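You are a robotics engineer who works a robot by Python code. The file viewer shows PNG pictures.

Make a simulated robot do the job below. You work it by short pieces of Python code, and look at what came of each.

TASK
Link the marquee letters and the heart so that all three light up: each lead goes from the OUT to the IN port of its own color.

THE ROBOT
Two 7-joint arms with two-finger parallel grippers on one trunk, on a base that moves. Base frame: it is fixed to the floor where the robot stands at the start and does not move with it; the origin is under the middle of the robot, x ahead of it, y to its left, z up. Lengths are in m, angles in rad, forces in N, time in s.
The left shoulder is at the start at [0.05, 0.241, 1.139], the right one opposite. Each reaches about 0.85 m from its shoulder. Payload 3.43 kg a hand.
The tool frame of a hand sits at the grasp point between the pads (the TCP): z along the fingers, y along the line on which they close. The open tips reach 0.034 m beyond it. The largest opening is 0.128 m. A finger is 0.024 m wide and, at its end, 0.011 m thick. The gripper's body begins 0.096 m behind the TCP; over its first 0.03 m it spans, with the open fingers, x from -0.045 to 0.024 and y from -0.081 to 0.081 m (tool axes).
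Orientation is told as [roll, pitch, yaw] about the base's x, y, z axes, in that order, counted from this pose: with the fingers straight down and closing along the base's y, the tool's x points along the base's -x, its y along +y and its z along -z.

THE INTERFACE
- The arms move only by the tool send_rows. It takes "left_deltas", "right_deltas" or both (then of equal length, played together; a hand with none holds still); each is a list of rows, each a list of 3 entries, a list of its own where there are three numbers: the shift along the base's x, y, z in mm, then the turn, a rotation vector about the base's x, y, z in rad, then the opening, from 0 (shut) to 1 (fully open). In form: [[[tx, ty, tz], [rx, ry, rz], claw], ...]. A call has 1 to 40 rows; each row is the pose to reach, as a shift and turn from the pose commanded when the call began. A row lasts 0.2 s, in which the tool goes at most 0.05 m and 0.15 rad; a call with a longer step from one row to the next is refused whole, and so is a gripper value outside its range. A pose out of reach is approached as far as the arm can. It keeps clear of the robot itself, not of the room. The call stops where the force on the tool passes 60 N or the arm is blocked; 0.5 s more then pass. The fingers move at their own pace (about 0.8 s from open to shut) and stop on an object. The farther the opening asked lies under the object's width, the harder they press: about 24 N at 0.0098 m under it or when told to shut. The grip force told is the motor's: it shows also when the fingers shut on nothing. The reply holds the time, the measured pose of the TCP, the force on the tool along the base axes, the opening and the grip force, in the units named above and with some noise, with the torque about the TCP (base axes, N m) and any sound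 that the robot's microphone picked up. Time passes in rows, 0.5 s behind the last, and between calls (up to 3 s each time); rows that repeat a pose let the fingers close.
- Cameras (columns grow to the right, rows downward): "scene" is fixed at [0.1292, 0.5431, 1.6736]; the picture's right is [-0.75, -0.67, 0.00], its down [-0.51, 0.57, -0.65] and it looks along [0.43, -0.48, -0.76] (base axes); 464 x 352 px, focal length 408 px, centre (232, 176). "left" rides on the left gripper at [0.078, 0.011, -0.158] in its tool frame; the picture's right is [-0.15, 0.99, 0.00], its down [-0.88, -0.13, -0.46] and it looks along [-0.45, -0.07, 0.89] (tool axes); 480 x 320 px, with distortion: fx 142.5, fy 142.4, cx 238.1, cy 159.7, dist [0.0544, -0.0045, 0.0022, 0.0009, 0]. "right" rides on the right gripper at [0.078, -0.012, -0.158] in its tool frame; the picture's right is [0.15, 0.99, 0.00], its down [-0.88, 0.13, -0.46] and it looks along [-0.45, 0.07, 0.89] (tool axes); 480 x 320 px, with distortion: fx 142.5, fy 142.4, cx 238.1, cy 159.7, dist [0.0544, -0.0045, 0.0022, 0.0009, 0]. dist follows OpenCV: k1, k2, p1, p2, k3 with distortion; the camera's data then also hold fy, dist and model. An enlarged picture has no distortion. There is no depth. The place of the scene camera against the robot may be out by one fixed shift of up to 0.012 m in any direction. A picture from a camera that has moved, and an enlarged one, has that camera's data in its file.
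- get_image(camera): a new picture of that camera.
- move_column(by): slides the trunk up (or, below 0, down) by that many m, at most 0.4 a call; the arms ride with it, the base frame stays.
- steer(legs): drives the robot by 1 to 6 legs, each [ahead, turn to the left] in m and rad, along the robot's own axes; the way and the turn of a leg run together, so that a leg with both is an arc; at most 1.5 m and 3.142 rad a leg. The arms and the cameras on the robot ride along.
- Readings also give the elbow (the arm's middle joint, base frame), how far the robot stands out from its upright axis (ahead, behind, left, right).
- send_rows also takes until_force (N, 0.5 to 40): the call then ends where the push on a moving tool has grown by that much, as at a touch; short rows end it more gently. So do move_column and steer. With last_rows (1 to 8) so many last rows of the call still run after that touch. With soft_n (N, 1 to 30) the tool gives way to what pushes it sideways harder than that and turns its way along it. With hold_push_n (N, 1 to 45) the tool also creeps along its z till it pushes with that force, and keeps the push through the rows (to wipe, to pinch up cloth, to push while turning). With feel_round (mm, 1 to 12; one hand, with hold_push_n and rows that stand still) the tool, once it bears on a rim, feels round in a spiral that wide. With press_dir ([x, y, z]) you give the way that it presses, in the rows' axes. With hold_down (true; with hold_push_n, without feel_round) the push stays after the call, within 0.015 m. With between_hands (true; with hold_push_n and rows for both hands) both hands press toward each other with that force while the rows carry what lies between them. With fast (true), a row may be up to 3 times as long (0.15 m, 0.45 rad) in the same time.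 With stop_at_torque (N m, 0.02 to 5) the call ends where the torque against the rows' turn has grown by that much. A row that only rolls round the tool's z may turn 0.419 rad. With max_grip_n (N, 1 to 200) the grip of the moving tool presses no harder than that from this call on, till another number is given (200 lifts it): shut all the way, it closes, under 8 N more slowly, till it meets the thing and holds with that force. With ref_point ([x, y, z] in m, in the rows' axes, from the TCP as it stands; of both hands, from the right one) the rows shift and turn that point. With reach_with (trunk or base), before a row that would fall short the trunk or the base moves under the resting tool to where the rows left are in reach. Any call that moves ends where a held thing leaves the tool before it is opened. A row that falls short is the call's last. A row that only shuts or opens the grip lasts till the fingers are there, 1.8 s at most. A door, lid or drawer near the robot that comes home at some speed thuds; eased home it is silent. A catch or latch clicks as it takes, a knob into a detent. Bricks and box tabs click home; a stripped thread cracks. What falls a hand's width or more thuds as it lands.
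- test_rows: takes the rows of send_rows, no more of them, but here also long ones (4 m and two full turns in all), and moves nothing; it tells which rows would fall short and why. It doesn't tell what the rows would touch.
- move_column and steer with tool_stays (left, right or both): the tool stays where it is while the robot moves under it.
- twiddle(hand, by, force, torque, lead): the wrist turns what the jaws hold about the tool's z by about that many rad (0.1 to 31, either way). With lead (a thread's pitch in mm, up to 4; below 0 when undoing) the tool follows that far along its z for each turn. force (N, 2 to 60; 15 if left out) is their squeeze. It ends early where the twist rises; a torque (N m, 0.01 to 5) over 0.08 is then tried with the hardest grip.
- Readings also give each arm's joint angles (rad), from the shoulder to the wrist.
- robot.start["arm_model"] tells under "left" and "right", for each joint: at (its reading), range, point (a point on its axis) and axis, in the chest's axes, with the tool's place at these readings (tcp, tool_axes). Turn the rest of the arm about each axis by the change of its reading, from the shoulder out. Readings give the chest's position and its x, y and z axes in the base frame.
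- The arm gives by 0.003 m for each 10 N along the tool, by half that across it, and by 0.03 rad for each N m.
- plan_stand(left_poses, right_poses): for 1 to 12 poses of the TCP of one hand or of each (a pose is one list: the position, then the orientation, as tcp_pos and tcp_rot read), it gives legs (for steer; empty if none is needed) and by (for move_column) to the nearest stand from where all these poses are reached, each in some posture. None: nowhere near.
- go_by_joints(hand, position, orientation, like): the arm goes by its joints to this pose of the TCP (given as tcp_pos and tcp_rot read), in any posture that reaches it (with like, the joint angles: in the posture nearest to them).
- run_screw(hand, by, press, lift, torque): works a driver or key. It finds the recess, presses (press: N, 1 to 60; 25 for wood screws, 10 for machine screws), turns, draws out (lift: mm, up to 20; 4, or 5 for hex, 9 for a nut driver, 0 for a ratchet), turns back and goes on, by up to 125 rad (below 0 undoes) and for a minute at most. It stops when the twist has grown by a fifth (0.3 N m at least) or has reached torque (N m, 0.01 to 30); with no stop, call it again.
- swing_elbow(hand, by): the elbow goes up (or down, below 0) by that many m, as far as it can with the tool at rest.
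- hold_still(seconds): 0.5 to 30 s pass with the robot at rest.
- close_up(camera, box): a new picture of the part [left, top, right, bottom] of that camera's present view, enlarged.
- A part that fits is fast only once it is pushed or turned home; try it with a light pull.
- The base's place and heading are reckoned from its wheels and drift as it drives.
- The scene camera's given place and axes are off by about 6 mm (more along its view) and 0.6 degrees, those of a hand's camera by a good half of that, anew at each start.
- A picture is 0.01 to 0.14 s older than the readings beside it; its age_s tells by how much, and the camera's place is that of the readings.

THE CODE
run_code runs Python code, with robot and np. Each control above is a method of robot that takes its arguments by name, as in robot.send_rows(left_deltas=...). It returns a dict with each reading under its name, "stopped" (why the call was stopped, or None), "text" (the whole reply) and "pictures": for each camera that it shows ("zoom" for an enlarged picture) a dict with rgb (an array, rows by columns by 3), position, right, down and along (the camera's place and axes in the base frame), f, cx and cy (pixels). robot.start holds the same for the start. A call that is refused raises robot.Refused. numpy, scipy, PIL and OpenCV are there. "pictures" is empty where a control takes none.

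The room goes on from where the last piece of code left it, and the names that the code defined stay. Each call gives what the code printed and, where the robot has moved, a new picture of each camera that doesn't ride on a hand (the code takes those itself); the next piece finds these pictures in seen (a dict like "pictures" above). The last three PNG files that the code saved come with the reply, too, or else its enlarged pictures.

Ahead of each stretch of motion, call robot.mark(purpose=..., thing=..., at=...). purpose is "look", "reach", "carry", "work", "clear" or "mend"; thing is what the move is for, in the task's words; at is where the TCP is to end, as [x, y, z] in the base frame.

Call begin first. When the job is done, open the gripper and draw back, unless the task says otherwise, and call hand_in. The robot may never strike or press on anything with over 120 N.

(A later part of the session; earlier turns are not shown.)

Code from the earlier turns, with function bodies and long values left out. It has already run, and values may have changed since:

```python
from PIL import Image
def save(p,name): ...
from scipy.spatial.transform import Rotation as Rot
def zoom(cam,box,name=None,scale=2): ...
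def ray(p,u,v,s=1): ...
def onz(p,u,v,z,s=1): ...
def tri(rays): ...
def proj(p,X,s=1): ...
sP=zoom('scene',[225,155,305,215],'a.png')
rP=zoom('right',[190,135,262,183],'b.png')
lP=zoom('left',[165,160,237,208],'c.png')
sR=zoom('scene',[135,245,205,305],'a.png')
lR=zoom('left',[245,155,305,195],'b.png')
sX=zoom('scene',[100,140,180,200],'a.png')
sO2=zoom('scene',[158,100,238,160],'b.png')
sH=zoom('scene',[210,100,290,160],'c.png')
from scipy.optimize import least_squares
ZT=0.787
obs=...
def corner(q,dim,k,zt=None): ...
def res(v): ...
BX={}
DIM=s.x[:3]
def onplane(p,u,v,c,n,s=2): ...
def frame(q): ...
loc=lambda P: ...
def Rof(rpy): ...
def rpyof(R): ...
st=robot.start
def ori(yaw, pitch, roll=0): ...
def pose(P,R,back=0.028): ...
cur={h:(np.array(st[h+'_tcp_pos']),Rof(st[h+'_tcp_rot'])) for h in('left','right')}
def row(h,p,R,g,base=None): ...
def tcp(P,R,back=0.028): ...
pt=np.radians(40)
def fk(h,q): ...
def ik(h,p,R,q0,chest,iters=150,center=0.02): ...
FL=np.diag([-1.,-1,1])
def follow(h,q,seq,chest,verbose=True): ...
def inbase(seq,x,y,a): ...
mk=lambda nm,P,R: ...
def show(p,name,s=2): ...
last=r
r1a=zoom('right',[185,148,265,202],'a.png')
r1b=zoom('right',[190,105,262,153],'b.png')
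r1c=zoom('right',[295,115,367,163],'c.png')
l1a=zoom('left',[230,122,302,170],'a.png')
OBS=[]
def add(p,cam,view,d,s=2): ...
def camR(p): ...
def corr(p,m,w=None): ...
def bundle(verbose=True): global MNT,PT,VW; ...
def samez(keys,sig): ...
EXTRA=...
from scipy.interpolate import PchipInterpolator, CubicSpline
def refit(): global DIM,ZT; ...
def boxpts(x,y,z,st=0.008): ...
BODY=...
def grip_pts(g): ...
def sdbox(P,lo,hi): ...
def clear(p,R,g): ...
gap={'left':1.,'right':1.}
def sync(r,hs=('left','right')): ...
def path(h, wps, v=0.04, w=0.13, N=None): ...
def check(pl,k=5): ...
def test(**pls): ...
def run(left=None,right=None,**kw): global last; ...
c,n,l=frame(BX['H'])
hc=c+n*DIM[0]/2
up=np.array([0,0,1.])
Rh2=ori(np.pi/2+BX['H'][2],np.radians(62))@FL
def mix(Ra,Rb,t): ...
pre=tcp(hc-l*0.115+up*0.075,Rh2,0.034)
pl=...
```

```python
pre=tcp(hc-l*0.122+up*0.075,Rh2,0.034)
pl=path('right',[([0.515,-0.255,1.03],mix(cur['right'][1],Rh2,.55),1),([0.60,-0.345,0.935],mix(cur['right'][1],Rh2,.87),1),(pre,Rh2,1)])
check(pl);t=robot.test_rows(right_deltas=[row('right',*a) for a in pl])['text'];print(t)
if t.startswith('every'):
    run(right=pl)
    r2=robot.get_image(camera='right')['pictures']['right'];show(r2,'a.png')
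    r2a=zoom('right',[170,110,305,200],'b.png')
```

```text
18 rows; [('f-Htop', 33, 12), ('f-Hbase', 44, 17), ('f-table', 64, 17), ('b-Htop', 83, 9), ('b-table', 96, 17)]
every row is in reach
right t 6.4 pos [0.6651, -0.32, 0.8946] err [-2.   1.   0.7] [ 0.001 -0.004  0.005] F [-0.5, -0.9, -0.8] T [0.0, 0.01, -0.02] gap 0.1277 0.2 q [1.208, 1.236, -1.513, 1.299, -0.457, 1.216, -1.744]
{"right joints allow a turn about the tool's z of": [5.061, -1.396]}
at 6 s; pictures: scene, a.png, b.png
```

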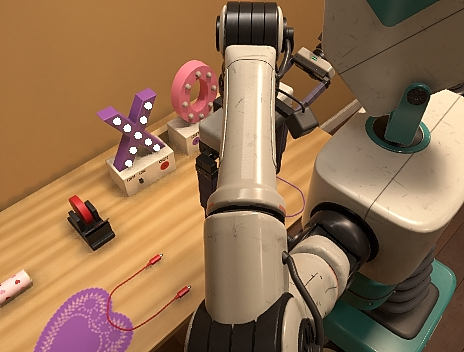

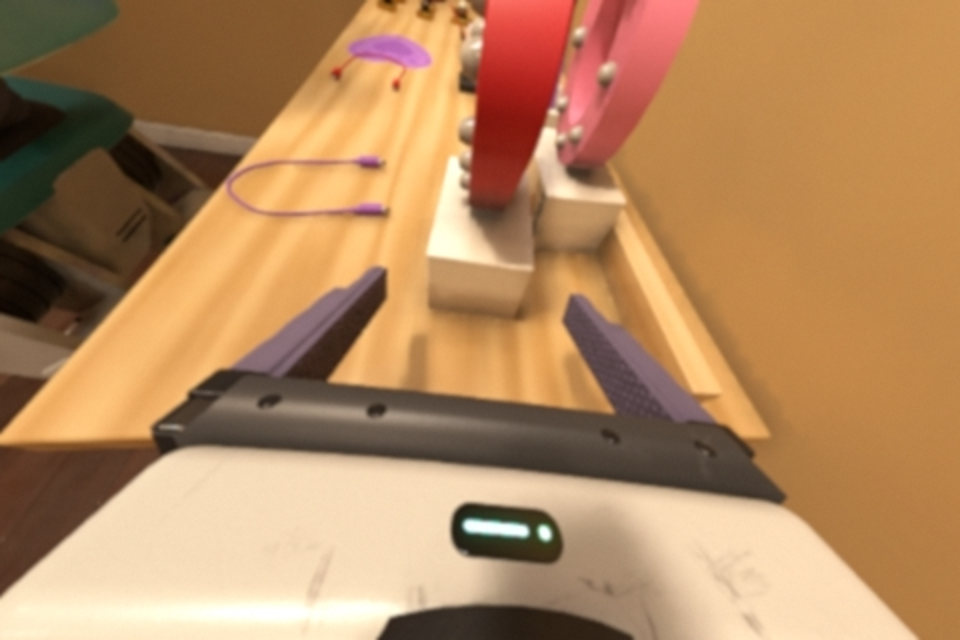

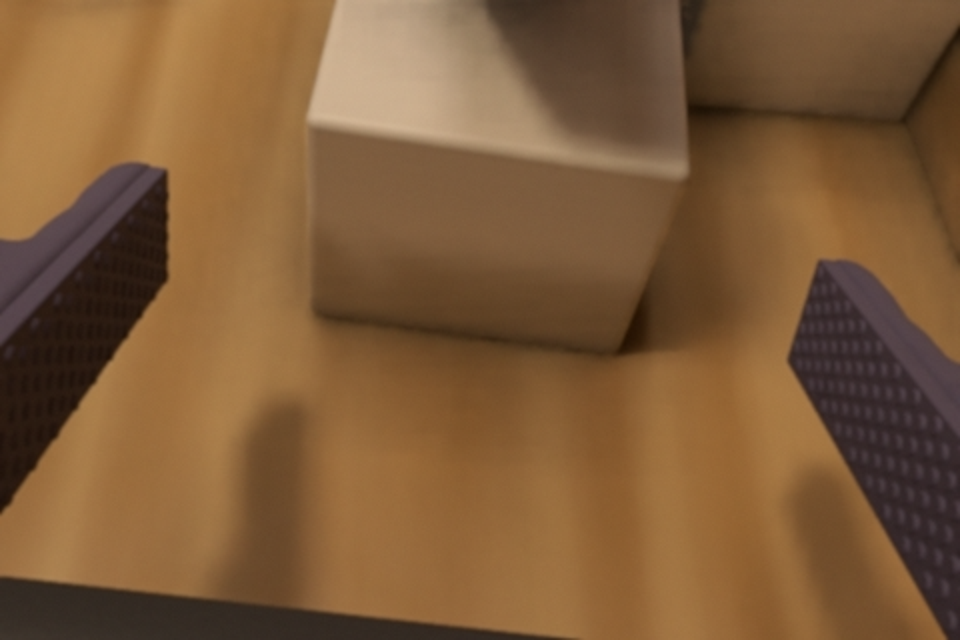

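```python
r2b=zoom('right',[160,68,232,116],'a.png')
r2c=zoom('right',[245,75,329,131],'b.png')
```

```text
at 6 s; pictures: a.png, b.png
```

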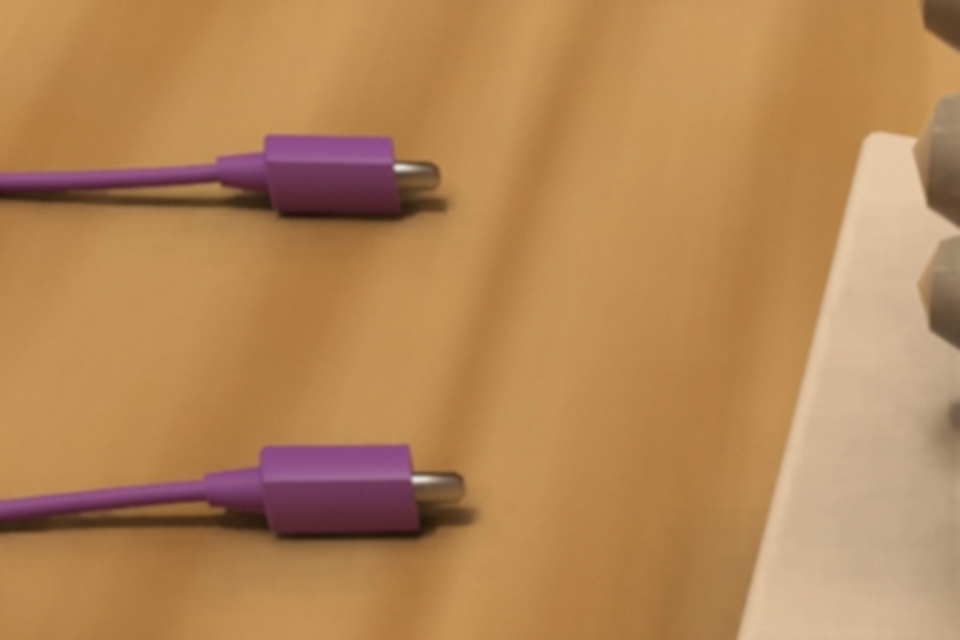

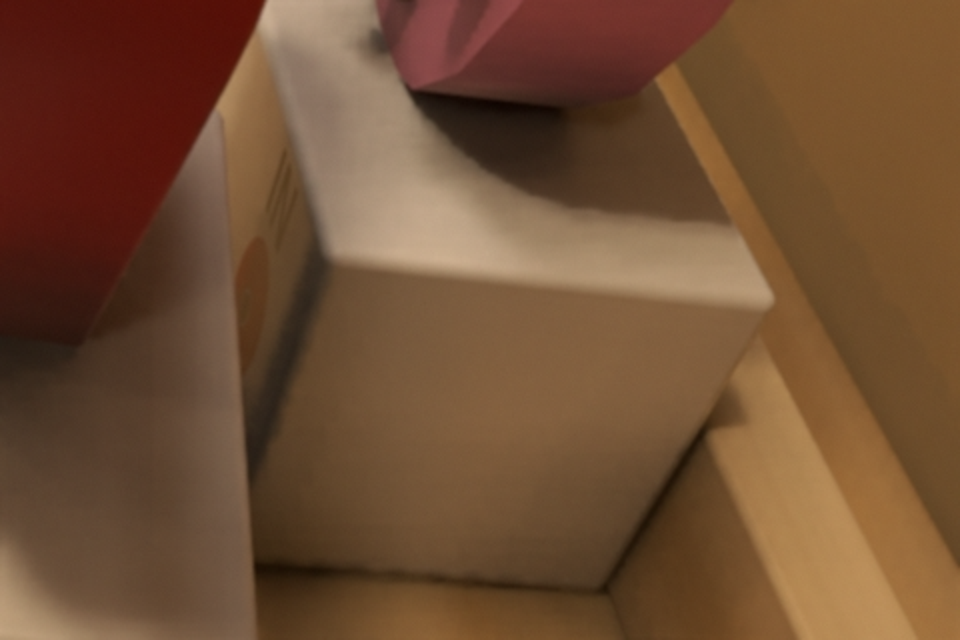

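```python
add(r2b,'right','r2',{'PLt':(441,176),'PLb':(218,171),'PRt':(465,487),'PRb':(206,490),'Hflt':(868,131)})
add(r2a,'right','r2',{'Hfrt':(308,122),'Hfrb':(314,314),'Hbrt':(690,174),'Hbrb':(621,351)})
add(r2c,'right','r2',{'Ofrt':(327,262),'Oin':(248,305),'Hblt':(222,110)})
add(sH,'scene','s',{'Hfrt':(799,187),'Hfrb':(776,398)});add(sO2,'scene','s',{'Ofrt':(798,152),'Oin':(707,314)})
bundle();refit()
CAMT={'left':(np.array([0.078,0.011,-0.158]),None),'right':(np.array([0.078,-0.012,-0.158]),None)}
for h,p,rr in(('right',r2,last),('right',robot.start['pictures']['right'],st),('left',robot.start['pictures']['left'],st)):
    R=Rof(rr[h+'_tcp_rot']);print(h,R.T@(p['position']-rr[h+'_tcp_pos']),R.T@camR(p));CAMT[h]=(R.T@(p['position']-rr[h+'_tcp_pos']),R.T@camR(p))
def intool(p,h,m=None):
    q=dict(p);R=CAMT[h][1];q.update(position=CAMT[h][0],right=R[:,0],down=R[:,1],along=R[:,2]);return corr(q,MNT[h] if m is None else m)
ey=np.array([0,1.,0])
for m in(np.zeros(6),None):
    print([onplane(intool(r2a,'right',m),*uv,ey*y,ey) for uv,y in(((167,170),-.06385),((168,278),-.06385),((820,261),.06385),((787,359),.06385))])
pc=corr(r2a,MNT['right'],VW['r2']);a=onz(pc,308,122,PT['Hfrt'][2],2);b=onz(pc,690,174,PT['Hfrt'][2],2);print(a,b,np.linalg.norm(a-b),np.arctan2(*(b-a)[[1,0]]))
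```

```text
rms 0.7751284287758858 [('l0', 'RFt', np.float64(2.6)), ('l0', 'PRb', np.float64(1.9)), ('l0', 'PLt', np.float64(1.9)), ('l0', 'PRt', np.float64(1.6))]
[[ 0.0012  0.0014  0.0009  0.0099  0.0028  0.0057]
 [-0.0013 -0.0011 -0.0026 -0.0014 -0.0005  0.    ]
 [-0.0003 -0.0007  0.0044 -0.0008 -0.0014  0.0053]] [-0.0017  0.0005  0.0024]
[0.0022 0.002  0.0028 0.0031 0.0033 0.003 ]
Hblt [ 0.751  -0.1021  0.8717] [2.2 1.8 2.4]
Hflb [ 0.6639 -0.0862  0.8002] [2.2 1.9 3. ]
Hflt [ 0.6639 -0.0861  0.8717] [1.9 1.7 2.4]
Hfrb [ 0.636  -0.2415  0.7984] [1.9 1.8 2.8]
Hfrt [ 0.6357 -0.2418  0.8719] [1.8 1.8 2.5]
Hin [ 0.657  -0.1194  0.8379] [1.9 1.7 2.5]
Oflb [0.7743 0.0078 0.8   ] [2.7 2.1 3. ]
Oflt [0.7736 0.0077 0.8718] [2.4 2.  2.5]
Ofrt [ 0.7613 -0.1504  0.8705] [2.2 1.9 2.5]
Oin [ 0.7633 -0.1156  0.838 ] [2.2 1.8 2.5]
Oout [ 0.7707 -0.0262  0.8379] [2.3 1.9 2.5]
PLb [0.5365 0.0134 0.8046] [1.7 1.8 2.6]
PLt [0.5815 0.018  0.8042] [1.8 1.8 2.6]
PRb [ 0.5475 -0.0959  0.8046] [1.6 1.6 2.5]
PRt [ 0.5926 -0.0916  0.8044] [1.7 1.6 2.5]
RFb [0.5875 0.326  0.8043] [2.1 2.8 2.6]
RFt [0.5821 0.2806 0.8044] [2.  2.6 2.6]
RNb [0.478  0.3387 0.8045] [1.9 2.8 2.6]
RNt [0.4729 0.2933 0.8046] [1.8 2.6 2.6]
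Xfrb [0.7642 0.0667 0.8001] [2.7 2.2 3. ]
Xfrt [0.7634 0.0657 0.8717] [2.4 2.1 2.5]
Xout [0.7674 0.0998 0.8379] [2.4 2.2 2.5]
0.7990902593072152 [0.089  0.1578 0.072 ] {'X': array([ 0.7769,  0.1418, -0.1363]), 'O': array([ 0.7696, -0.0738, -0.0826]), 'H': array([ 0.6514, -0.1665, -0.1827])} 3.6466008251647963
right [ 0.0783 -0.0118 -0.1589] [[ 0.1464 -0.8804 -0.451 ]
 [ 0.9892  0.1302  0.067 ]
 [-0.0003 -0.456   0.89  ]]
right [ 0.0764 -0.0107 -0.1588] [[ 0.1463 -0.881  -0.45  ]
 [ 0.9892  0.129   0.0691]
 [-0.0028 -0.4553  0.8903]]
left [ 0.0766  0.0114 -0.1572] [[-0.1463 -0.881  -0.4499]
 [ 0.9892 -0.1303 -0.0664]
 [-0.0002 -0.4548  0.8906]]
[array([ 0.0086, -0.0639,  0.0374]), array([-0.0153, -0.0639,  0.0386]), array([0.0138, 0.0639, 0.0225]), array([-0.008 ,  0.0639,  0.0234])]
[array([ 0.0076, -0.0639,  0.041 ]), array([-0.016 , -0.0639,  0.0417]), array([0.0117, 0.0639, 0.0271]), array([-0.0103,  0.0639,  0.0282])]
[ 0.6356 -0.2419  0.8719] [ 0.7227 -0.2567  0.8719] 0.08837663408299776 -0.16788348138675485
at 6 s; pictures: none, as the robot has not moved
```

```python
lFa=zoom('left',[170,130,245,180],'a.png')
lFb=zoom('left',[255,120,330,170],'b.png')
for nm,p in(('a.png',lFa),('b.png',lFb)):
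    im=(255*(p['rgb']/255.)**0.6).astype('u1');Image.fromarray(im).resize((960,640),Image.BICUBIC).save(nm)
```

```text
at 6 s; pictures: a.png, b.png
```

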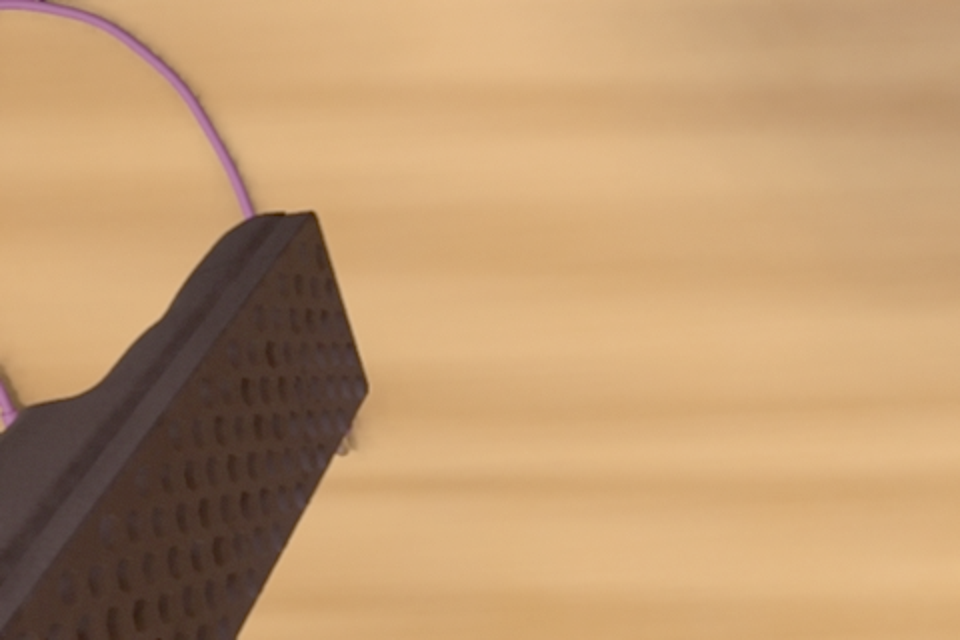

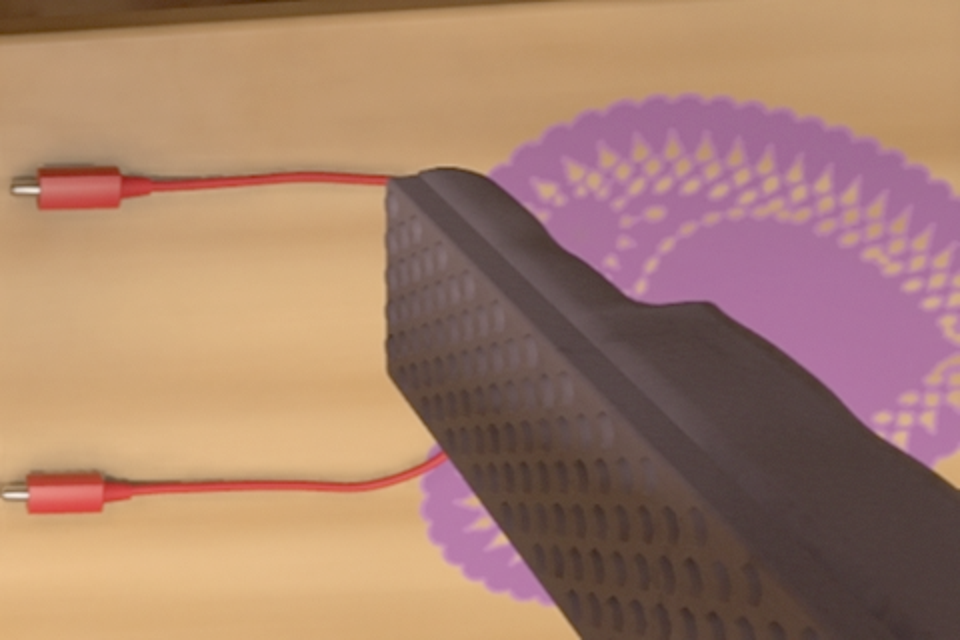

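```python
def orth(R): U,_,Vt=np.linalg.svd(R);return U@Vt
CAMT['right']=(np.array([0.0777,-0.0115,-0.158]),orth(np.array([[.1463,-.8807,-.4504],[.9892,.1302,.0667],[0,-.4553,.8903]])))
CAMT['left']=(np.array([0.0777,0.0115,-0.158]),orth(np.array([[-.1463,-.8807,-.4504],[.9892,-.1302,-.0667],[0,-.4553,.8903]])))
FO={'right':[(r2a,(167,170),-.06385),(r2a,(168,278),-.06385),(r2a,(820,261),.06385),(r2a,(787,359),.06385)],
    'left':[(lFa,(314,210),-.064),(lFa,(369,390),-.064),(lFb,(387,178),.064),(lFb,(387,370),.064)]}
def fpts(h,m): return np.array([onplane(intool(p,h,m),*uv,ey*y,ey) for p,uv,y in FO[h]])
print(fpts('left',np.zeros(6)),fpts('left',MNT['left']))
def fcon(h,i):
    def fn(X,M):
        F=fpts(h,M[i]);return np.array([(F[:2,2].mean()-F[2:,2].mean())/.002,F[:2,0].mean()/.0007,F[2:,0].mean()/.0007,(F[:,2].mean()-.034)/.0015])
    return fn
EXTRA+=[fcon('left',1),fcon('right',2)]
bundle();refit();print(fpts('left',MNT['left']),fpts('right',MNT['right']))
pc=corr(r2a,MNT['right'],VW['r2']);a=onz(pc,308,122,PT['Hfrt'][2],2);b=onz(pc,690,174,PT['Hfrt'][2],2);print(a,b,np.linalg.norm(a-b),np.arctan2(*(b-a)[[1,0]]))
```

```text
[[ 0.0087 -0.064   0.0406]
 [-0.0151 -0.064   0.0406]
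 [ 0.0134  0.064   0.0265]
 [-0.0083  0.064   0.0265]] [[ 0.0119 -0.064   0.0356]
 [-0.0116 -0.064   0.0355]
 [ 0.0141  0.064   0.0286]
 [-0.0082  0.064   0.0286]]
rms 0.7761063353891741 [('l0', 'RFt', np.float64(2.7)), ('l0', 'PRb', np.float64(2.0)), ('l0', 'PLt', np.float64(1.9)), ('l0', 'PRt', np.float64(1.6))]
[[ 0.0018  0.0011  0.004   0.0102  0.0033  0.0058]
 [-0.002  -0.0002 -0.001  -0.0008 -0.0017  0.0001]
 [-0.001  -0.0008  0.0047 -0.0004 -0.0018  0.0054]] [-0.0014  0.0006  0.0023]
[0.0007 0.001  0.0011 0.0027 0.0027 0.0027]
Hblt [ 0.75   -0.1028  0.8723] [1.1 1.2 1.2]
Hflb [ 0.6631 -0.0869  0.801 ] [1.4 1.4 1.9]
Hflt [ 0.6632 -0.0868  0.8723] [0.9 1.1 1.1]
Hfrb [ 0.6353 -0.2418  0.7993] [1.1 1.3 1.5]
Hfrt [ 0.6351 -0.2421  0.8725] [0.9 1.3 1.3]
Hin [ 0.6563 -0.1201  0.8386] [1.  1.  1.2]
Oflb [0.7732 0.0067 0.8008] [1.7 1.4 1.9]
Oflt [0.7726 0.0067 0.8724] [1.5 1.3 1.3]
Ofrt [ 0.7602 -0.1509  0.8711] [1.1 1.3 1.2]
Oin [ 0.7622 -0.1163  0.8387] [1.1 1.2 1.2]
Oout [ 0.7696 -0.0271  0.8386] [1.2 1.1 1.2]
PLb [0.5361 0.0125 0.8054] [0.9 0.9 1.3]
PLt [0.581 0.017 0.805] [0.9 1.  1.3]
PRb [ 0.5471 -0.0965  0.8054] [0.8 0.9 1.2]
PRt [ 0.592  -0.0923  0.8053] [0.8 1.  1.2]
RFb [0.5871 0.324  0.8052] [1.4 1.4 1.3]
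RFt [0.5816 0.2788 0.8052] [1.3 1.3 1.3]
RNb [0.4779 0.3368 0.8053] [1.3 1.4 1.3]
RNt [0.4728 0.2915 0.8055] [1.2 1.3 1.3]
Xfrb [0.7631 0.0655 0.8009] [1.7 1.3 1.9]
Xfrt [0.7623 0.0646 0.8723] [1.5 1.2 1.3]
Xout [0.7664 0.0985 0.8386] [1.4 1.2 1.2]
0.799924870803235 [0.0887 0.1573 0.0718] {'X': array([ 0.7755,  0.1403, -0.1364]), 'O': array([ 0.7683, -0.0746, -0.0827]), 'H': array([ 0.6504, -0.167 , -0.1829])} 3.4944056328470197
[[ 0.0117 -0.064   0.0337]
 [-0.0114 -0.064   0.0336]
 [ 0.0115  0.064   0.0336]
 [-0.0113  0.064   0.0337]] [[ 0.0114 -0.0639  0.0342]
 [-0.0112 -0.0639  0.0349]
 [ 0.0111  0.0639  0.0334]
 [-0.0115  0.0639  0.0346]]
[ 0.635  -0.2422  0.8725] [ 0.7218 -0.2569  0.8725] 0.08803702764818988 -0.1682255605488501
at 6 s; pictures: none, as the robot has not moved
```

```python
ZT=0.7986
BX['H']=np.array([0.6487,-0.1644,-0.177]);BX['O']=np.array([0.7659,-0.0717,-0.081]);BX['X']=np.array([0.7725,0.1431,-0.135])
c,n,l=frame(BX['H']);hc=c+n*0.0445;H0=hc.copy();HB0=BX['H'].copy()
Rh2=ori(np.pi/2+BX['H'][2],np.radians(62))@FL
gp=tcp(hc-l*0.012+up*0.034,Rh2,0.034)
cur['right']=(np.array(last['right_tcp_pos'])*.7+cur['right'][0]*.3,mix(cur['right'][1],Rof(last['right_tcp_rot']),.7))
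pl=path('right',[(gp,Rh2,0.9)],v=0.03)+[(gp,Rh2,0.0)]
check(pl[:-1],7);t=robot.test_rows(right_deltas=[row('right',*a) for a in pl])['text'];print(t)
robot.mark(purpose='reach',thing='heart',at=[float(v) for v in gp])
if t.startswith('every'):
    run(right=pl)
    r3=robot.get_image(camera='right')['pictures']['right'];show(r3,'a.png')
```

```text
6 rows; [('f-Hbase', 13, 5), ('f-table', 23, 5), ('f-Htop', 33, 5), ('b-Htop', 34, 5), ('f-Obase', 40, 5), ('f-Otop', 50, 5), ('b-Hbase', 53, 5)]
every row is in reach
right t 9.2 pos [0.6852, -0.2141, 0.8487] err [ 0.1 -0.5  0.1] [0.    0.003 0.003] F [-3.5, 0.5, 0.1] T [-0.03, 0.0, -0.02] gap 0.0899 24.0 q [1.133, 1.068, -1.515, 1.407, -0.517, 0.941, -1.669]
{"right joints allow a turn about the tool's z of": [5.061, -1.396]}
at 9 s; pictures: scene, a.png
```

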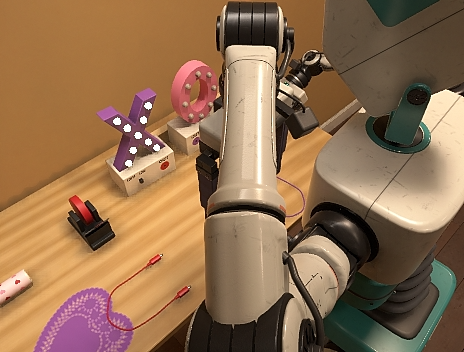

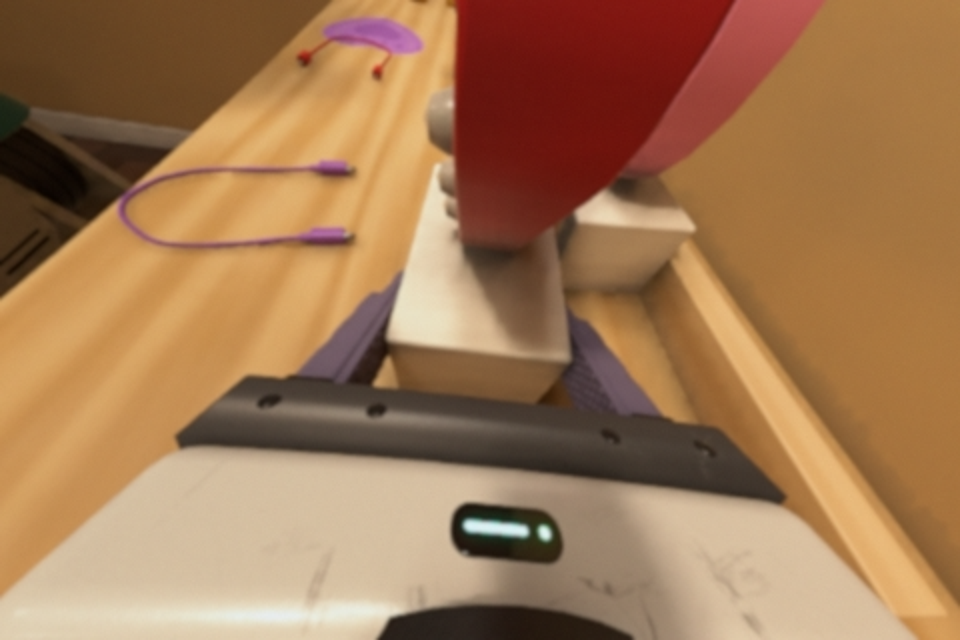

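```python
dsh=-0.044*np.array([np.sin(.12),np.cos(.12),0])
pl=path('right',[(gp+dsh,Rh2,0.0)],v=0.015)
robot.mark(purpose='carry',thing='heart',at=[float(v) for v in gp+dsh])
run(right=pl)
BX['H'][:2]=HB0[:2]+dsh[:2]
r4=robot.get_image(camera='right')['pictures']['right'];show(r4,'a.png')
r4a=zoom('right',[175,110,310,200],'b.png')
```

```text
right t 10.6 pos [0.6804, -0.2488, 0.8498] err [0.6 8.5 1.2] [ 0.001 -0.     0.008] F [1.2, 12.4, 1.1] T [-0.16, -0.08, 0.0] gap 0.0899 24.0 q [1.141, 1.105, -1.532, 1.339, -0.471, 1.031, -1.744]
resynced
{"right joints allow a turn about the tool's z of": [5.061, -1.396]}
at 11 s; pictures: scene, a.png, b.png
```

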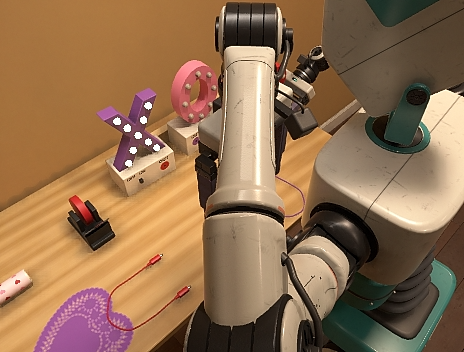

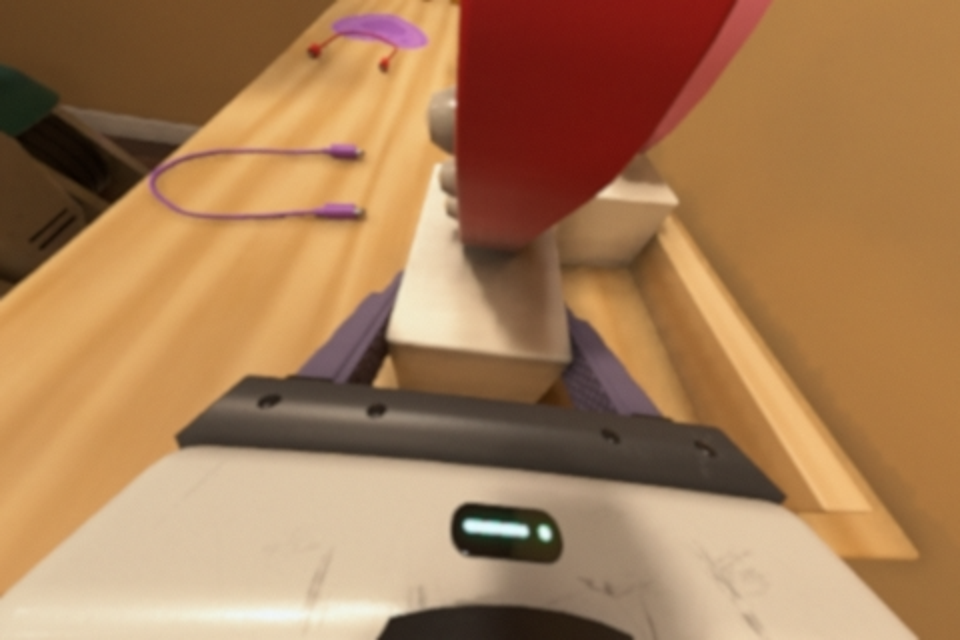

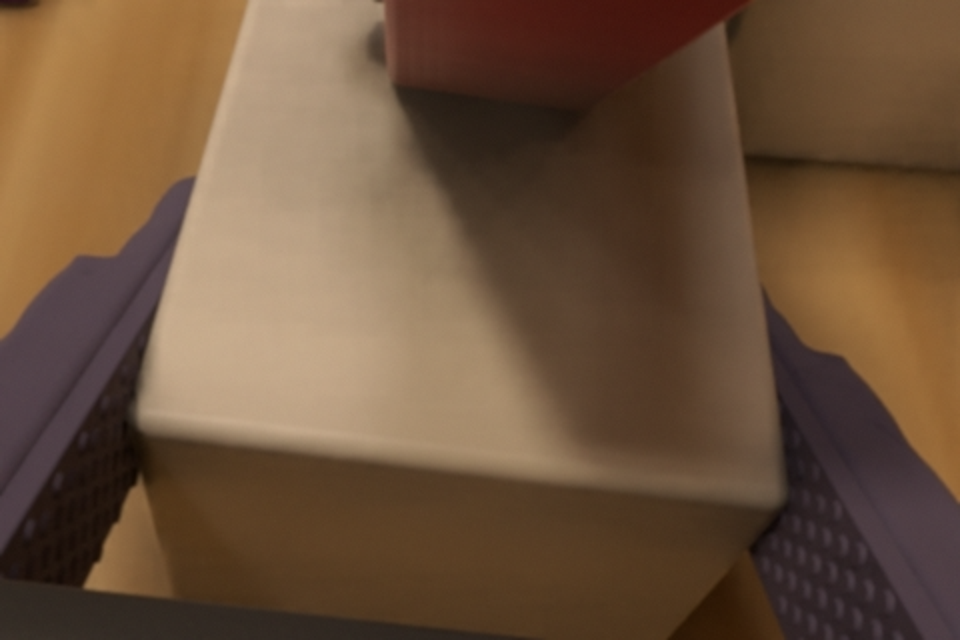

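```python
def handpose(h,p=None):
    p=p or robot.get_image(camera=h)['pictures'][h];R=camR(p)@CAMT[h][1].T;return p['position']-R@CAMT[h][0],R
print(handpose('right',r3)[0],handpose('right',r4)[0],handpose('right')[0],gp+dsh)
print(robot.get_image(camera='right')['text'])
print(last['text'])
```

```text
[ 0.685  -0.214   0.8492] [ 0.6804 -0.2491  0.8498] [ 0.6804 -0.2491  0.8498] [ 0.6798 -0.2573  0.8486]
taken
time: 10.6
left_tcp_pos: [0.3656, 0.2413, 1.2168]
left_tcp_rot: [-0.001, -0.002, 0.002]
left_ft_force: [-0.2, -0.4, -0.1]
left_torque: [0.01, -0.02, 0.0]
left_finger_gap: 0.128
left_grasp_force: 0.1
left_joint angles: [0.267, 2.334, 0.73, 2.075, -0.365, 1.827, -2.25]
left_elbow: [0.1838, 0.4579, 1.3559]
right_tcp_pos: [0.6804, -0.2488, 0.8498]
right_tcp_rot: [0.0, 1.083, -1.74]
right_ft_force: [1.2, 12.4, 1.1]
right_torque: [-0.16, -0.08, 0.0]
right_finger_gap: 0.0899
right_grasp_force: 24.0
right_joint angles: [1.141, 1.105, -1.532, 1.339, -0.471, 1.031, -1.744]
right_elbow: [0.3713, -0.5042, 1.0754]
right joints allow a turn about the tool's z of: [5.061, -1.396]
trunk travel left (down, up): [-0.31, 0.091]
robot x, y, heading: [0.1779, -0.0015, 0.012]
stands out: [0.565, 0.28, 0.53, 0.566]
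chest position: [0.1765, 0.0033, 1.1375]
chest axes: [[1.0, 0.005, 0.0], [-0.005, 1.0, -0.001], [0.0, 0.001, 1.0]]
at 11 s; pictures: none, as the robot has not moved
```

```python
cur['right']=(gp+dsh,Rh2)
chest=np.array(last['chest position'])
AX=np.array([np.cos(pt),0,np.sin(pt)]);UX=np.array([np.sin(pt),0,-np.cos(pt)])
TIP0=np.array([-0.0115,0,0.034])+0.0296*AX+0.0056*UX
def plugpose(tip,yaw,roll=0,T=None):
    R=ori(yaw,pt,roll)@FL;return np.array(tip)-R@(TIP0 if T is None else T),R
def heading(t,b): d=t-b;return np.arctan2(d[1],d[0])
yaw=heading(PT['RFt'],PT['RFb']);p,R=plugpose(PT['RFt'],yaw);hov=p+up*0.065;print(yaw,p,TIP0)
qg,e,el=ik('left',hov,R,[0.99,1.2,-1.29,1.52,-1.01,1.27,-1.65],chest);print(qg,e,el)
q0=np.array(last['left_joint angles'])
pl=[]
for t in np.linspace(0,1,11):
    a,b,pts,_=fk('left',q0+(qg-q0)*t);pl.append((a+chest,b,1));print((a+chest).round(3),(pts[3]+chest).round(2))
check(pl)
```

```text
-1.6903983530114406 [0.5867 0.3212 0.833 ] [0.0148 0.     0.0487]
[ 1.1389  1.329  -1.237   1.6411 -0.9798  1.3946 -1.4839] 1.5001214548494658e-16 [0.3133 0.5409 1.1047]
[0.367 0.241 1.217] [0.18 0.46 1.36]
[0.395 0.268 1.218] [0.17 0.48 1.33]
[0.422 0.297 1.211] [0.17 0.5  1.3 ]
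[0.449 0.325 1.194] [0.17 0.52 1.27]
[0.475 0.349 1.169] [0.18 0.53 1.24]
[0.501 0.365 1.134] [0.19 0.55 1.21]
[0.526 0.372 1.092] [0.21 0.55 1.18]
[0.548 0.369 1.046] [0.23 0.55 1.15]
[0.566 0.357 0.997] [0.26 0.55 1.13]
[0.579 0.34  0.947] [0.28 0.55 1.12]
[0.587 0.321 0.898] [0.31 0.54 1.1 ]
11 rows; [('f-tape', 39, 10), ('b-tape', 43, 10), ('f-table', 66, 10), ('f-Xbase', 139, 10), ('b-table', 144, 10)]
at 11 s; pictures: none, as the robot has not moved
```

```python
L=lambda v:[float(x) for x in v]
robot.mark(purpose='reach',thing='red lead',at=L(p))
r=robot.go_by_joints(hand='left',position=L(hov),orientation=L(rpyof(R)),like=L(qg));last=r;print(r['text'])
cur['left']=(hov,R)
l2=robot.get_image(camera='left')['pictures']['left'];show(l2,'a.png')
def zat(cam,P,name,w=78):
    p=robot.get_image(camera=cam)['pictures'][cam];u,v=proj(corr(p,MNT[cam]),P);H,W=p['rgb'].shape[:2];hh=w*H/W
    u=np.clip(u,w/2,W-w/2);v=np.clip(v,hh/2,H-hh/2);x0=int(u-w/2);y0=int(v-hh/2)
    return zoom(cam,[x0,y0,x0+w,y0+round(hh)],name)
l2a=zat('left',(PT['RFt']+PT['RFb'])/2,'b.png')
print([proj(corr(l2a,MNT['left']),PT[k],2) for k in('RFt','RFb')],handpose('left',l2a)[0]-hov)
```

```text
time: 14.9
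left_tcp_pos: [0.5857, 0.3212, 0.8988]
left_tcp_rot: [-0.001, 0.7, 1.453]
left_ft_force: [-0.2, -0.2, -0.8]
left_torque: [0.0, 0.0, 0.0]
left_finger_gap: 0.128
left_grasp_force: 0.1
left_joint angles: [1.108, 1.319, -1.199, 1.634, -0.99, 1.401, -1.484]
left_elbow: [0.3143, 0.5402, 1.1026]
right_tcp_pos: [0.6804, -0.2494, 0.8495]
right_tcp_rot: [0.001, 1.081, -1.739]
right_ft_force: [-0.2, 9.9, 1.4]
right_torque: [-0.14, -0.04, 0.1]
right_finger_gap: 0.0898
right_grasp_force: 23.5
right_joint angles: [1.136, 1.105, -1.527, 1.337, -0.475, 1.037, -1.744]
right_elbow: [0.3713, -0.5042, 1.0754]
trunk travel left (down, up): [-0.31, 0.091]
robot x, y, heading: [0.1779, -0.0015, 0.012]
stands out: [0.564, 0.28, 0.596, 0.566]
chest position: [0.1764, 0.0033, 1.1377]
chest axes: [[1.0, 0.0048, 0.0001], [-0.0048, 1.0, -0.001], [-0.0001, 0.001, 1.0]]
[array([472.383 , 187.0868]), array([507.2641, 472.5225])] [ 0.0017  0.0006 -0.0015]
at 15 s; pictures: scene, a.png, b.png
```

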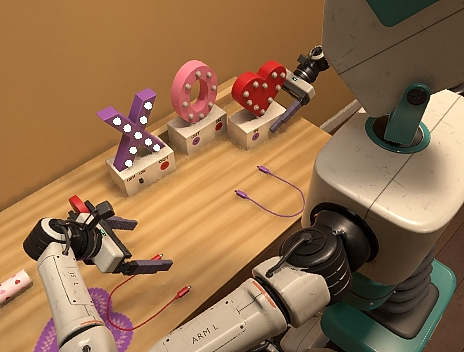

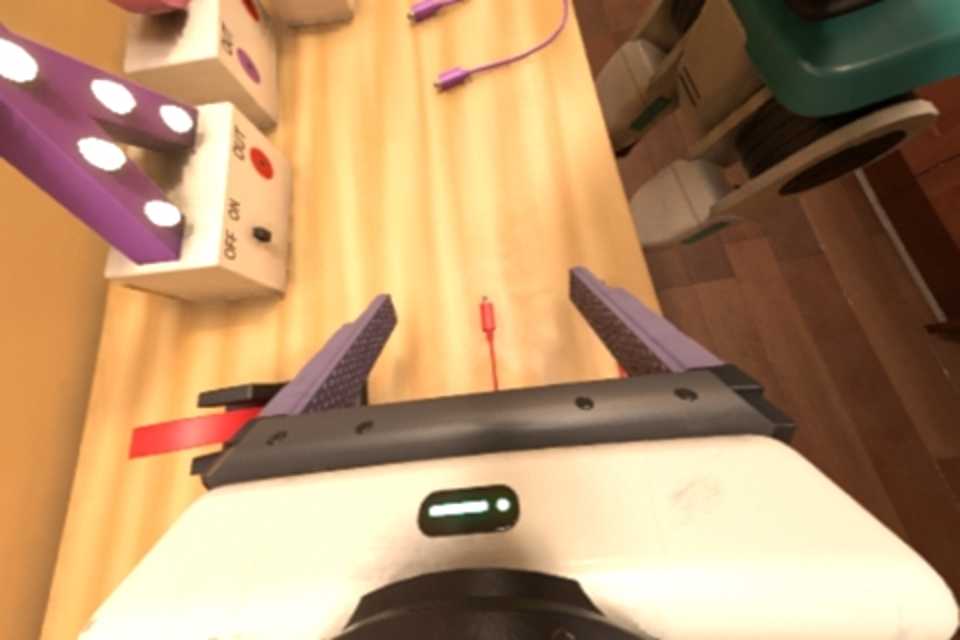

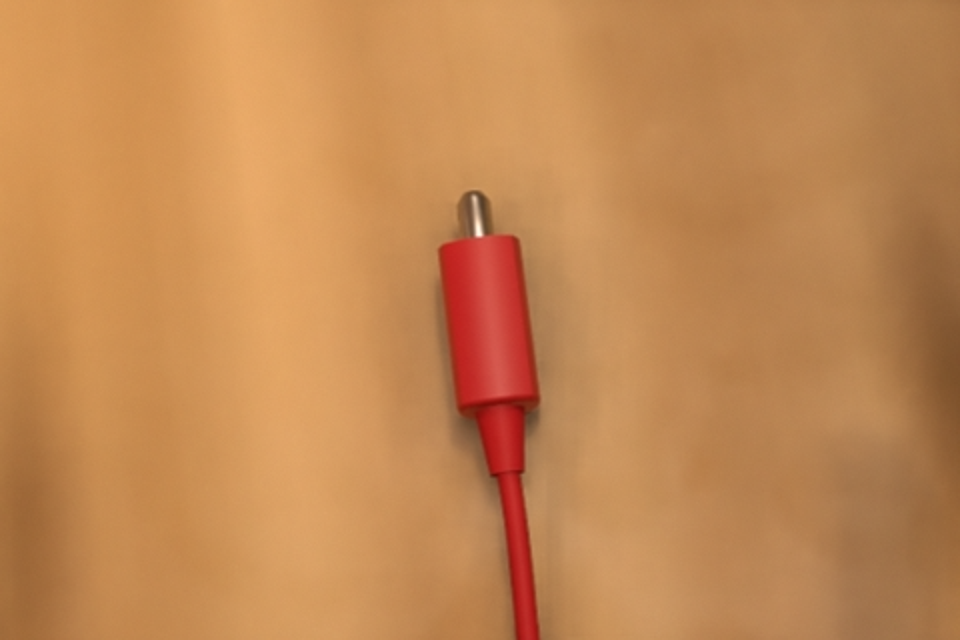

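```python
l2b=zoom('left',[100,20,205,95],'a.png')
l2c=zoom('left',[195,15,267,63],'b.png')
s2=zoom('scene',[185,112,262,170],'c.png')
print([proj(corr(l2b,MNT['left']),PT[k],2) for k in('Xout','Oout')],[proj(corr(l2c,MNT['left']),PT[k],2) for k in('PLt','PLb')],[proj(corr(s2,MNT['scene']),PT[k],2) for k in('Oout','Oin')])
```

```text
[array([281.1174, 514.6012]), array([242.6078, 116.2304])] [array([284.2555, 348.8076]), array([528.4627, 254.828 ])] [array([132.2927, 361.0406]), array([405.2205, 186.1797])]
at 15 s; pictures: a.png, b.png, c.png
```

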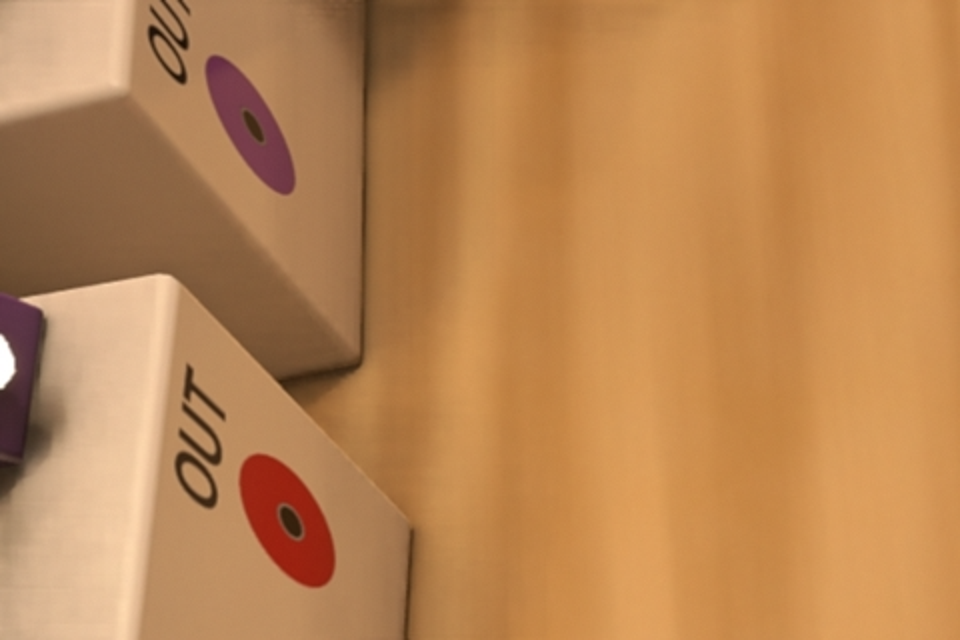

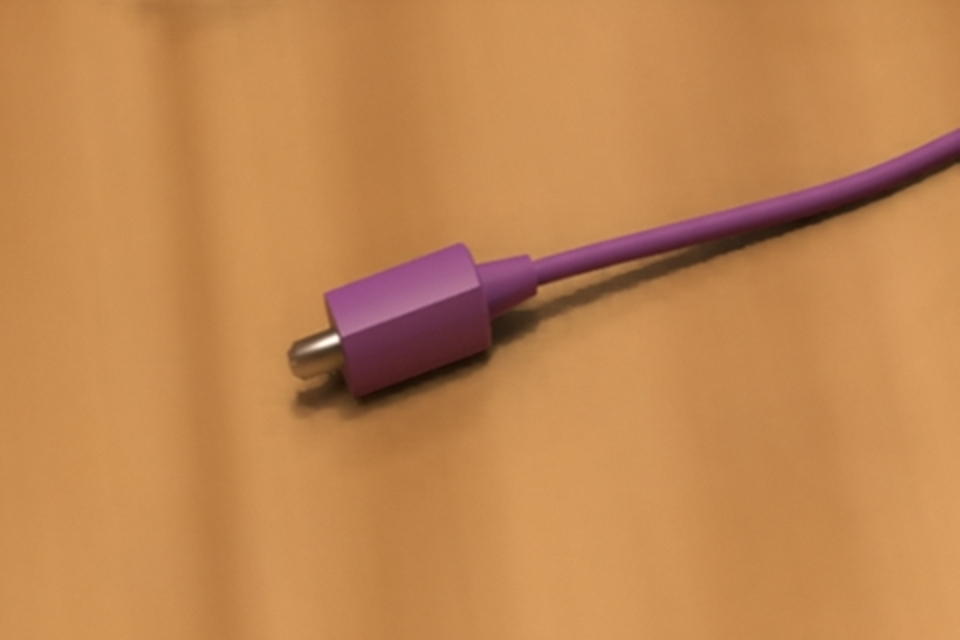

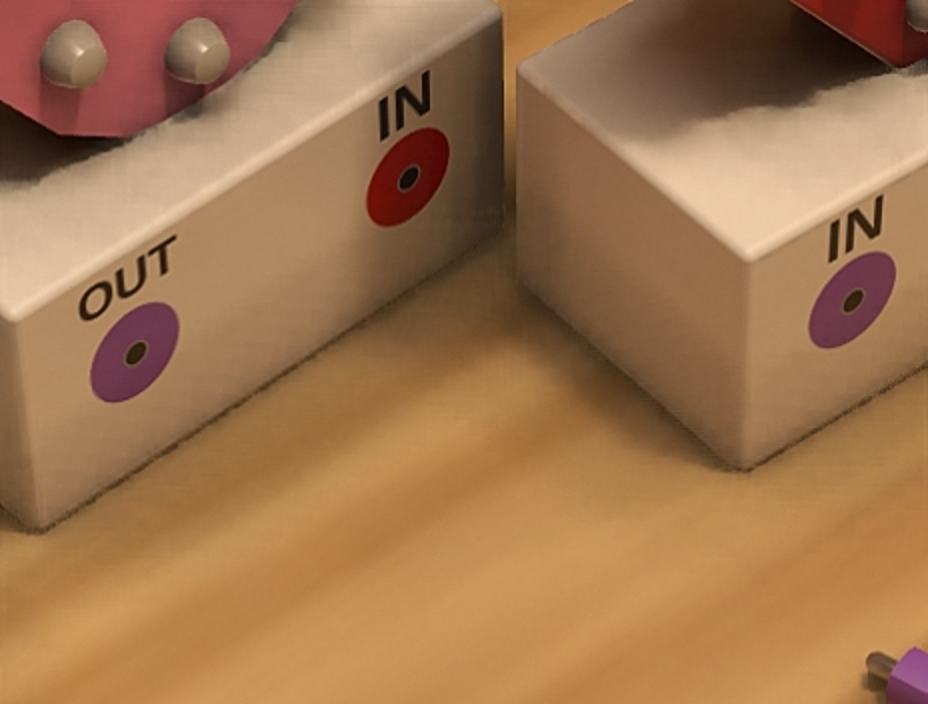

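```python
add(l2a,'left','l2',{'RFt':(473,190),'RFb':(508,473)})
add(l2b,'left','l2',{'Xout':(291,522),'Oout':(254,126),'Oflt':(128,92),'Oflb':(361,364),'Xfrt':(169,274),'Xfrb':(412,526)})
add(l2c,'left','l2',{'PLt':(290,364),'PLb':(534,273)})
add(s2,'scene','s',{'Oout':(136,353),'Oin':(409,178)})
import inspect
_ls=least_squares
def least_squares(*a,**k):
    global SOL
    SOL=_ls(*a,**k);return SOL
bundle();DR=SOL.x[18:21].copy()
def sc(p):
    q=corr(p,MNT['scene']);Rz=Rot.from_euler('z',DR[2]).as_matrix()
    q.update(position=Rz@q['position']+[DR[0],DR[1],0],right=Rz@q['right'],down=Rz@q['down'],along=Rz@q['along']);return q
def lc(p): return corr(p,MNT['left'])
for k,uv in(('Hin',(854,300)),('Hflt',(749,259)),('Hblt',(516,66))): print(k,onz(sc(s2),*uv,PT[k][2],2)-PT[k])
print(VW['l2'])
print('width',np.linalg.norm(onz(lc(l2a),439,248,.808,2)-onz(lc(l2a),519,237,.808,2)))
```

```text
rms 0.8024024454531883 [('l0', 'RFt', np.float64(3.0)), ('l0', 'PLt', np.float64(1.9)), ('l0', 'PRb', np.float64(1.9)), ('l0', 'PRt', np.float64(1.7))]
[[ 0.0024  0.0002  0.0034  0.0089  0.003   0.0051]
 [-0.0019  0.0008 -0.0019  0.0019 -0.0022 -0.0007]
 [-0.0009 -0.0008  0.005   0.     -0.002   0.0054]] [-0.0012  0.0008  0.002 ]
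[0.0005 0.0007 0.001  0.0017 0.002  0.002 ]
Hblt [ 0.7501 -0.1027  0.8716] [0.9 1.  0.9]
Hflb [ 0.6637 -0.0874  0.7992] [1.2 1.1 1.4]
Hflt [ 0.6632 -0.0868  0.8716] [0.8 0.9 0.9]
Hfrb [ 0.6352 -0.2417  0.7985] [1.  1.2 1.3]
Hfrt [ 0.6351 -0.2421  0.8718] [0.9 1.1 1.1]
Hin [ 0.6562 -0.12    0.838 ] [0.8 0.9 0.9]
Oflb [0.7738 0.0066 0.7989] [1.2 1.1 1.3]
Oflt [0.7726 0.007  0.8713] [1. 1. 1.]
Ofrt [ 0.7602 -0.1508  0.8704] [1.  1.1 1. ]
Oin [ 0.7622 -0.1163  0.8381] [0.8 0.9 0.9]
Oout [ 0.7695 -0.0271  0.838 ] [0.9 0.8 0.9]
PLb [0.5359 0.0126 0.8047] [0.6 0.7 0.9]
PLt [0.5809 0.017  0.8044] [0.7 0.7 0.9]
PRb [ 0.547  -0.0965  0.8048] [0.7 0.8 0.9]
PRt [ 0.5919 -0.0923  0.8046] [0.7 0.8 0.9]
RFb [0.587  0.3242 0.8045] [0.8 0.9 0.9]
RFt [0.5816 0.279  0.8045] [0.7 0.8 0.9]
RNb [0.4778 0.337  0.8047] [0.8 0.9 0.9]
RNt [0.4726 0.2917 0.8048] [0.7 0.8 0.9]
Xfrb [0.7635 0.0655 0.7989] [1.2 1.  1.3]
Xfrt [0.7632 0.0645 0.8715] [1. 1. 1.]
Xout [0.7664 0.0987 0.838 ] [0.9 0.8 0.9]
Hin [-0.0051 -0.0362  0.    ]
Hflt [-0.0058 -0.0356 -0.    ]
Hblt [-0.0056 -0.0345  0.    ]
[-0.0001  0.0001  0.0006 -0.0008 -0.0001  0.0003]
width 0.01248778702050257
at 15 s; pictures: none, as the robot has not moved
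```

```python
ZT=0.798;ZP=0.8046
tip=PT['RFt'].copy();yaw=heading(PT['RFt'],PT['RFb']);p,R=plugpose(tip,yaw)
pl=path('left',[(p+up*0.02,R,0.3),(p,R,0.27)],v=0.014)
pl=pl+[(p,R,0.0)]
e=dsh/0.044;pr0=cur['right'][0]
pr=[(pr0+e*d,Rh2,0.) for d in (0.003,0.0065,0.0085,0.0085,0.004,0.001)];pr+= [pr[-1]]*(len(pl)-len(pr))
check(pl);test(left=pl,right=pr)
robot.mark(purpose='reach',thing='red lead',at=L(p))
run(left=pl,right=pr)
l3a=zoom('left',[205,120,283,172],'a.png')
s3=zoom('scene',[185,112,262,170],'b.png')
s3b=zoom('scene',[115,235,192,293],'c.png')
print(proj(intool(l3a,'left'),TIP0,2))
```

```text
8 rows; [('f-table', 1, 7), ('b-tape', 32, 3), ('f-tape', 46, 0), ('b-table', 79, 6), ('f-Xbase', 146, 0)]
every row is in reach
left t 17.3 pos [0.5877, 0.3205, 0.8327] err [ 1.1 -0.8  0.4] [-0.001  0.002 -0.004] F [0.5, -0.2, 2.2] T [-0.01, -0.06, 0.05] gap 0.0121 24.0 q [0.995, 1.267, -1.239, 1.566, -1.018, 1.297, -1.59]
right t 17.3 pos [0.68, -0.2582, 0.8494] err [0.3 0.1 0.8] [-0.001  0.001  0.011] F [-4.0, 0.0, 0.2] T [0.03, -0.09, 0.23] gap 0.0898 24.0 q [1.131, 1.11, -1.52, 1.323, -0.473, 1.054, -1.751]
{"left joints allow a turn about the tool's z of": [1.396, -4.712], "right joints allow a turn about the tool's z of": [5.061, -1.396]}
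[410.7844 181.8866]
at 17 s; pictures: scene, a.png, b.png, c.png
```

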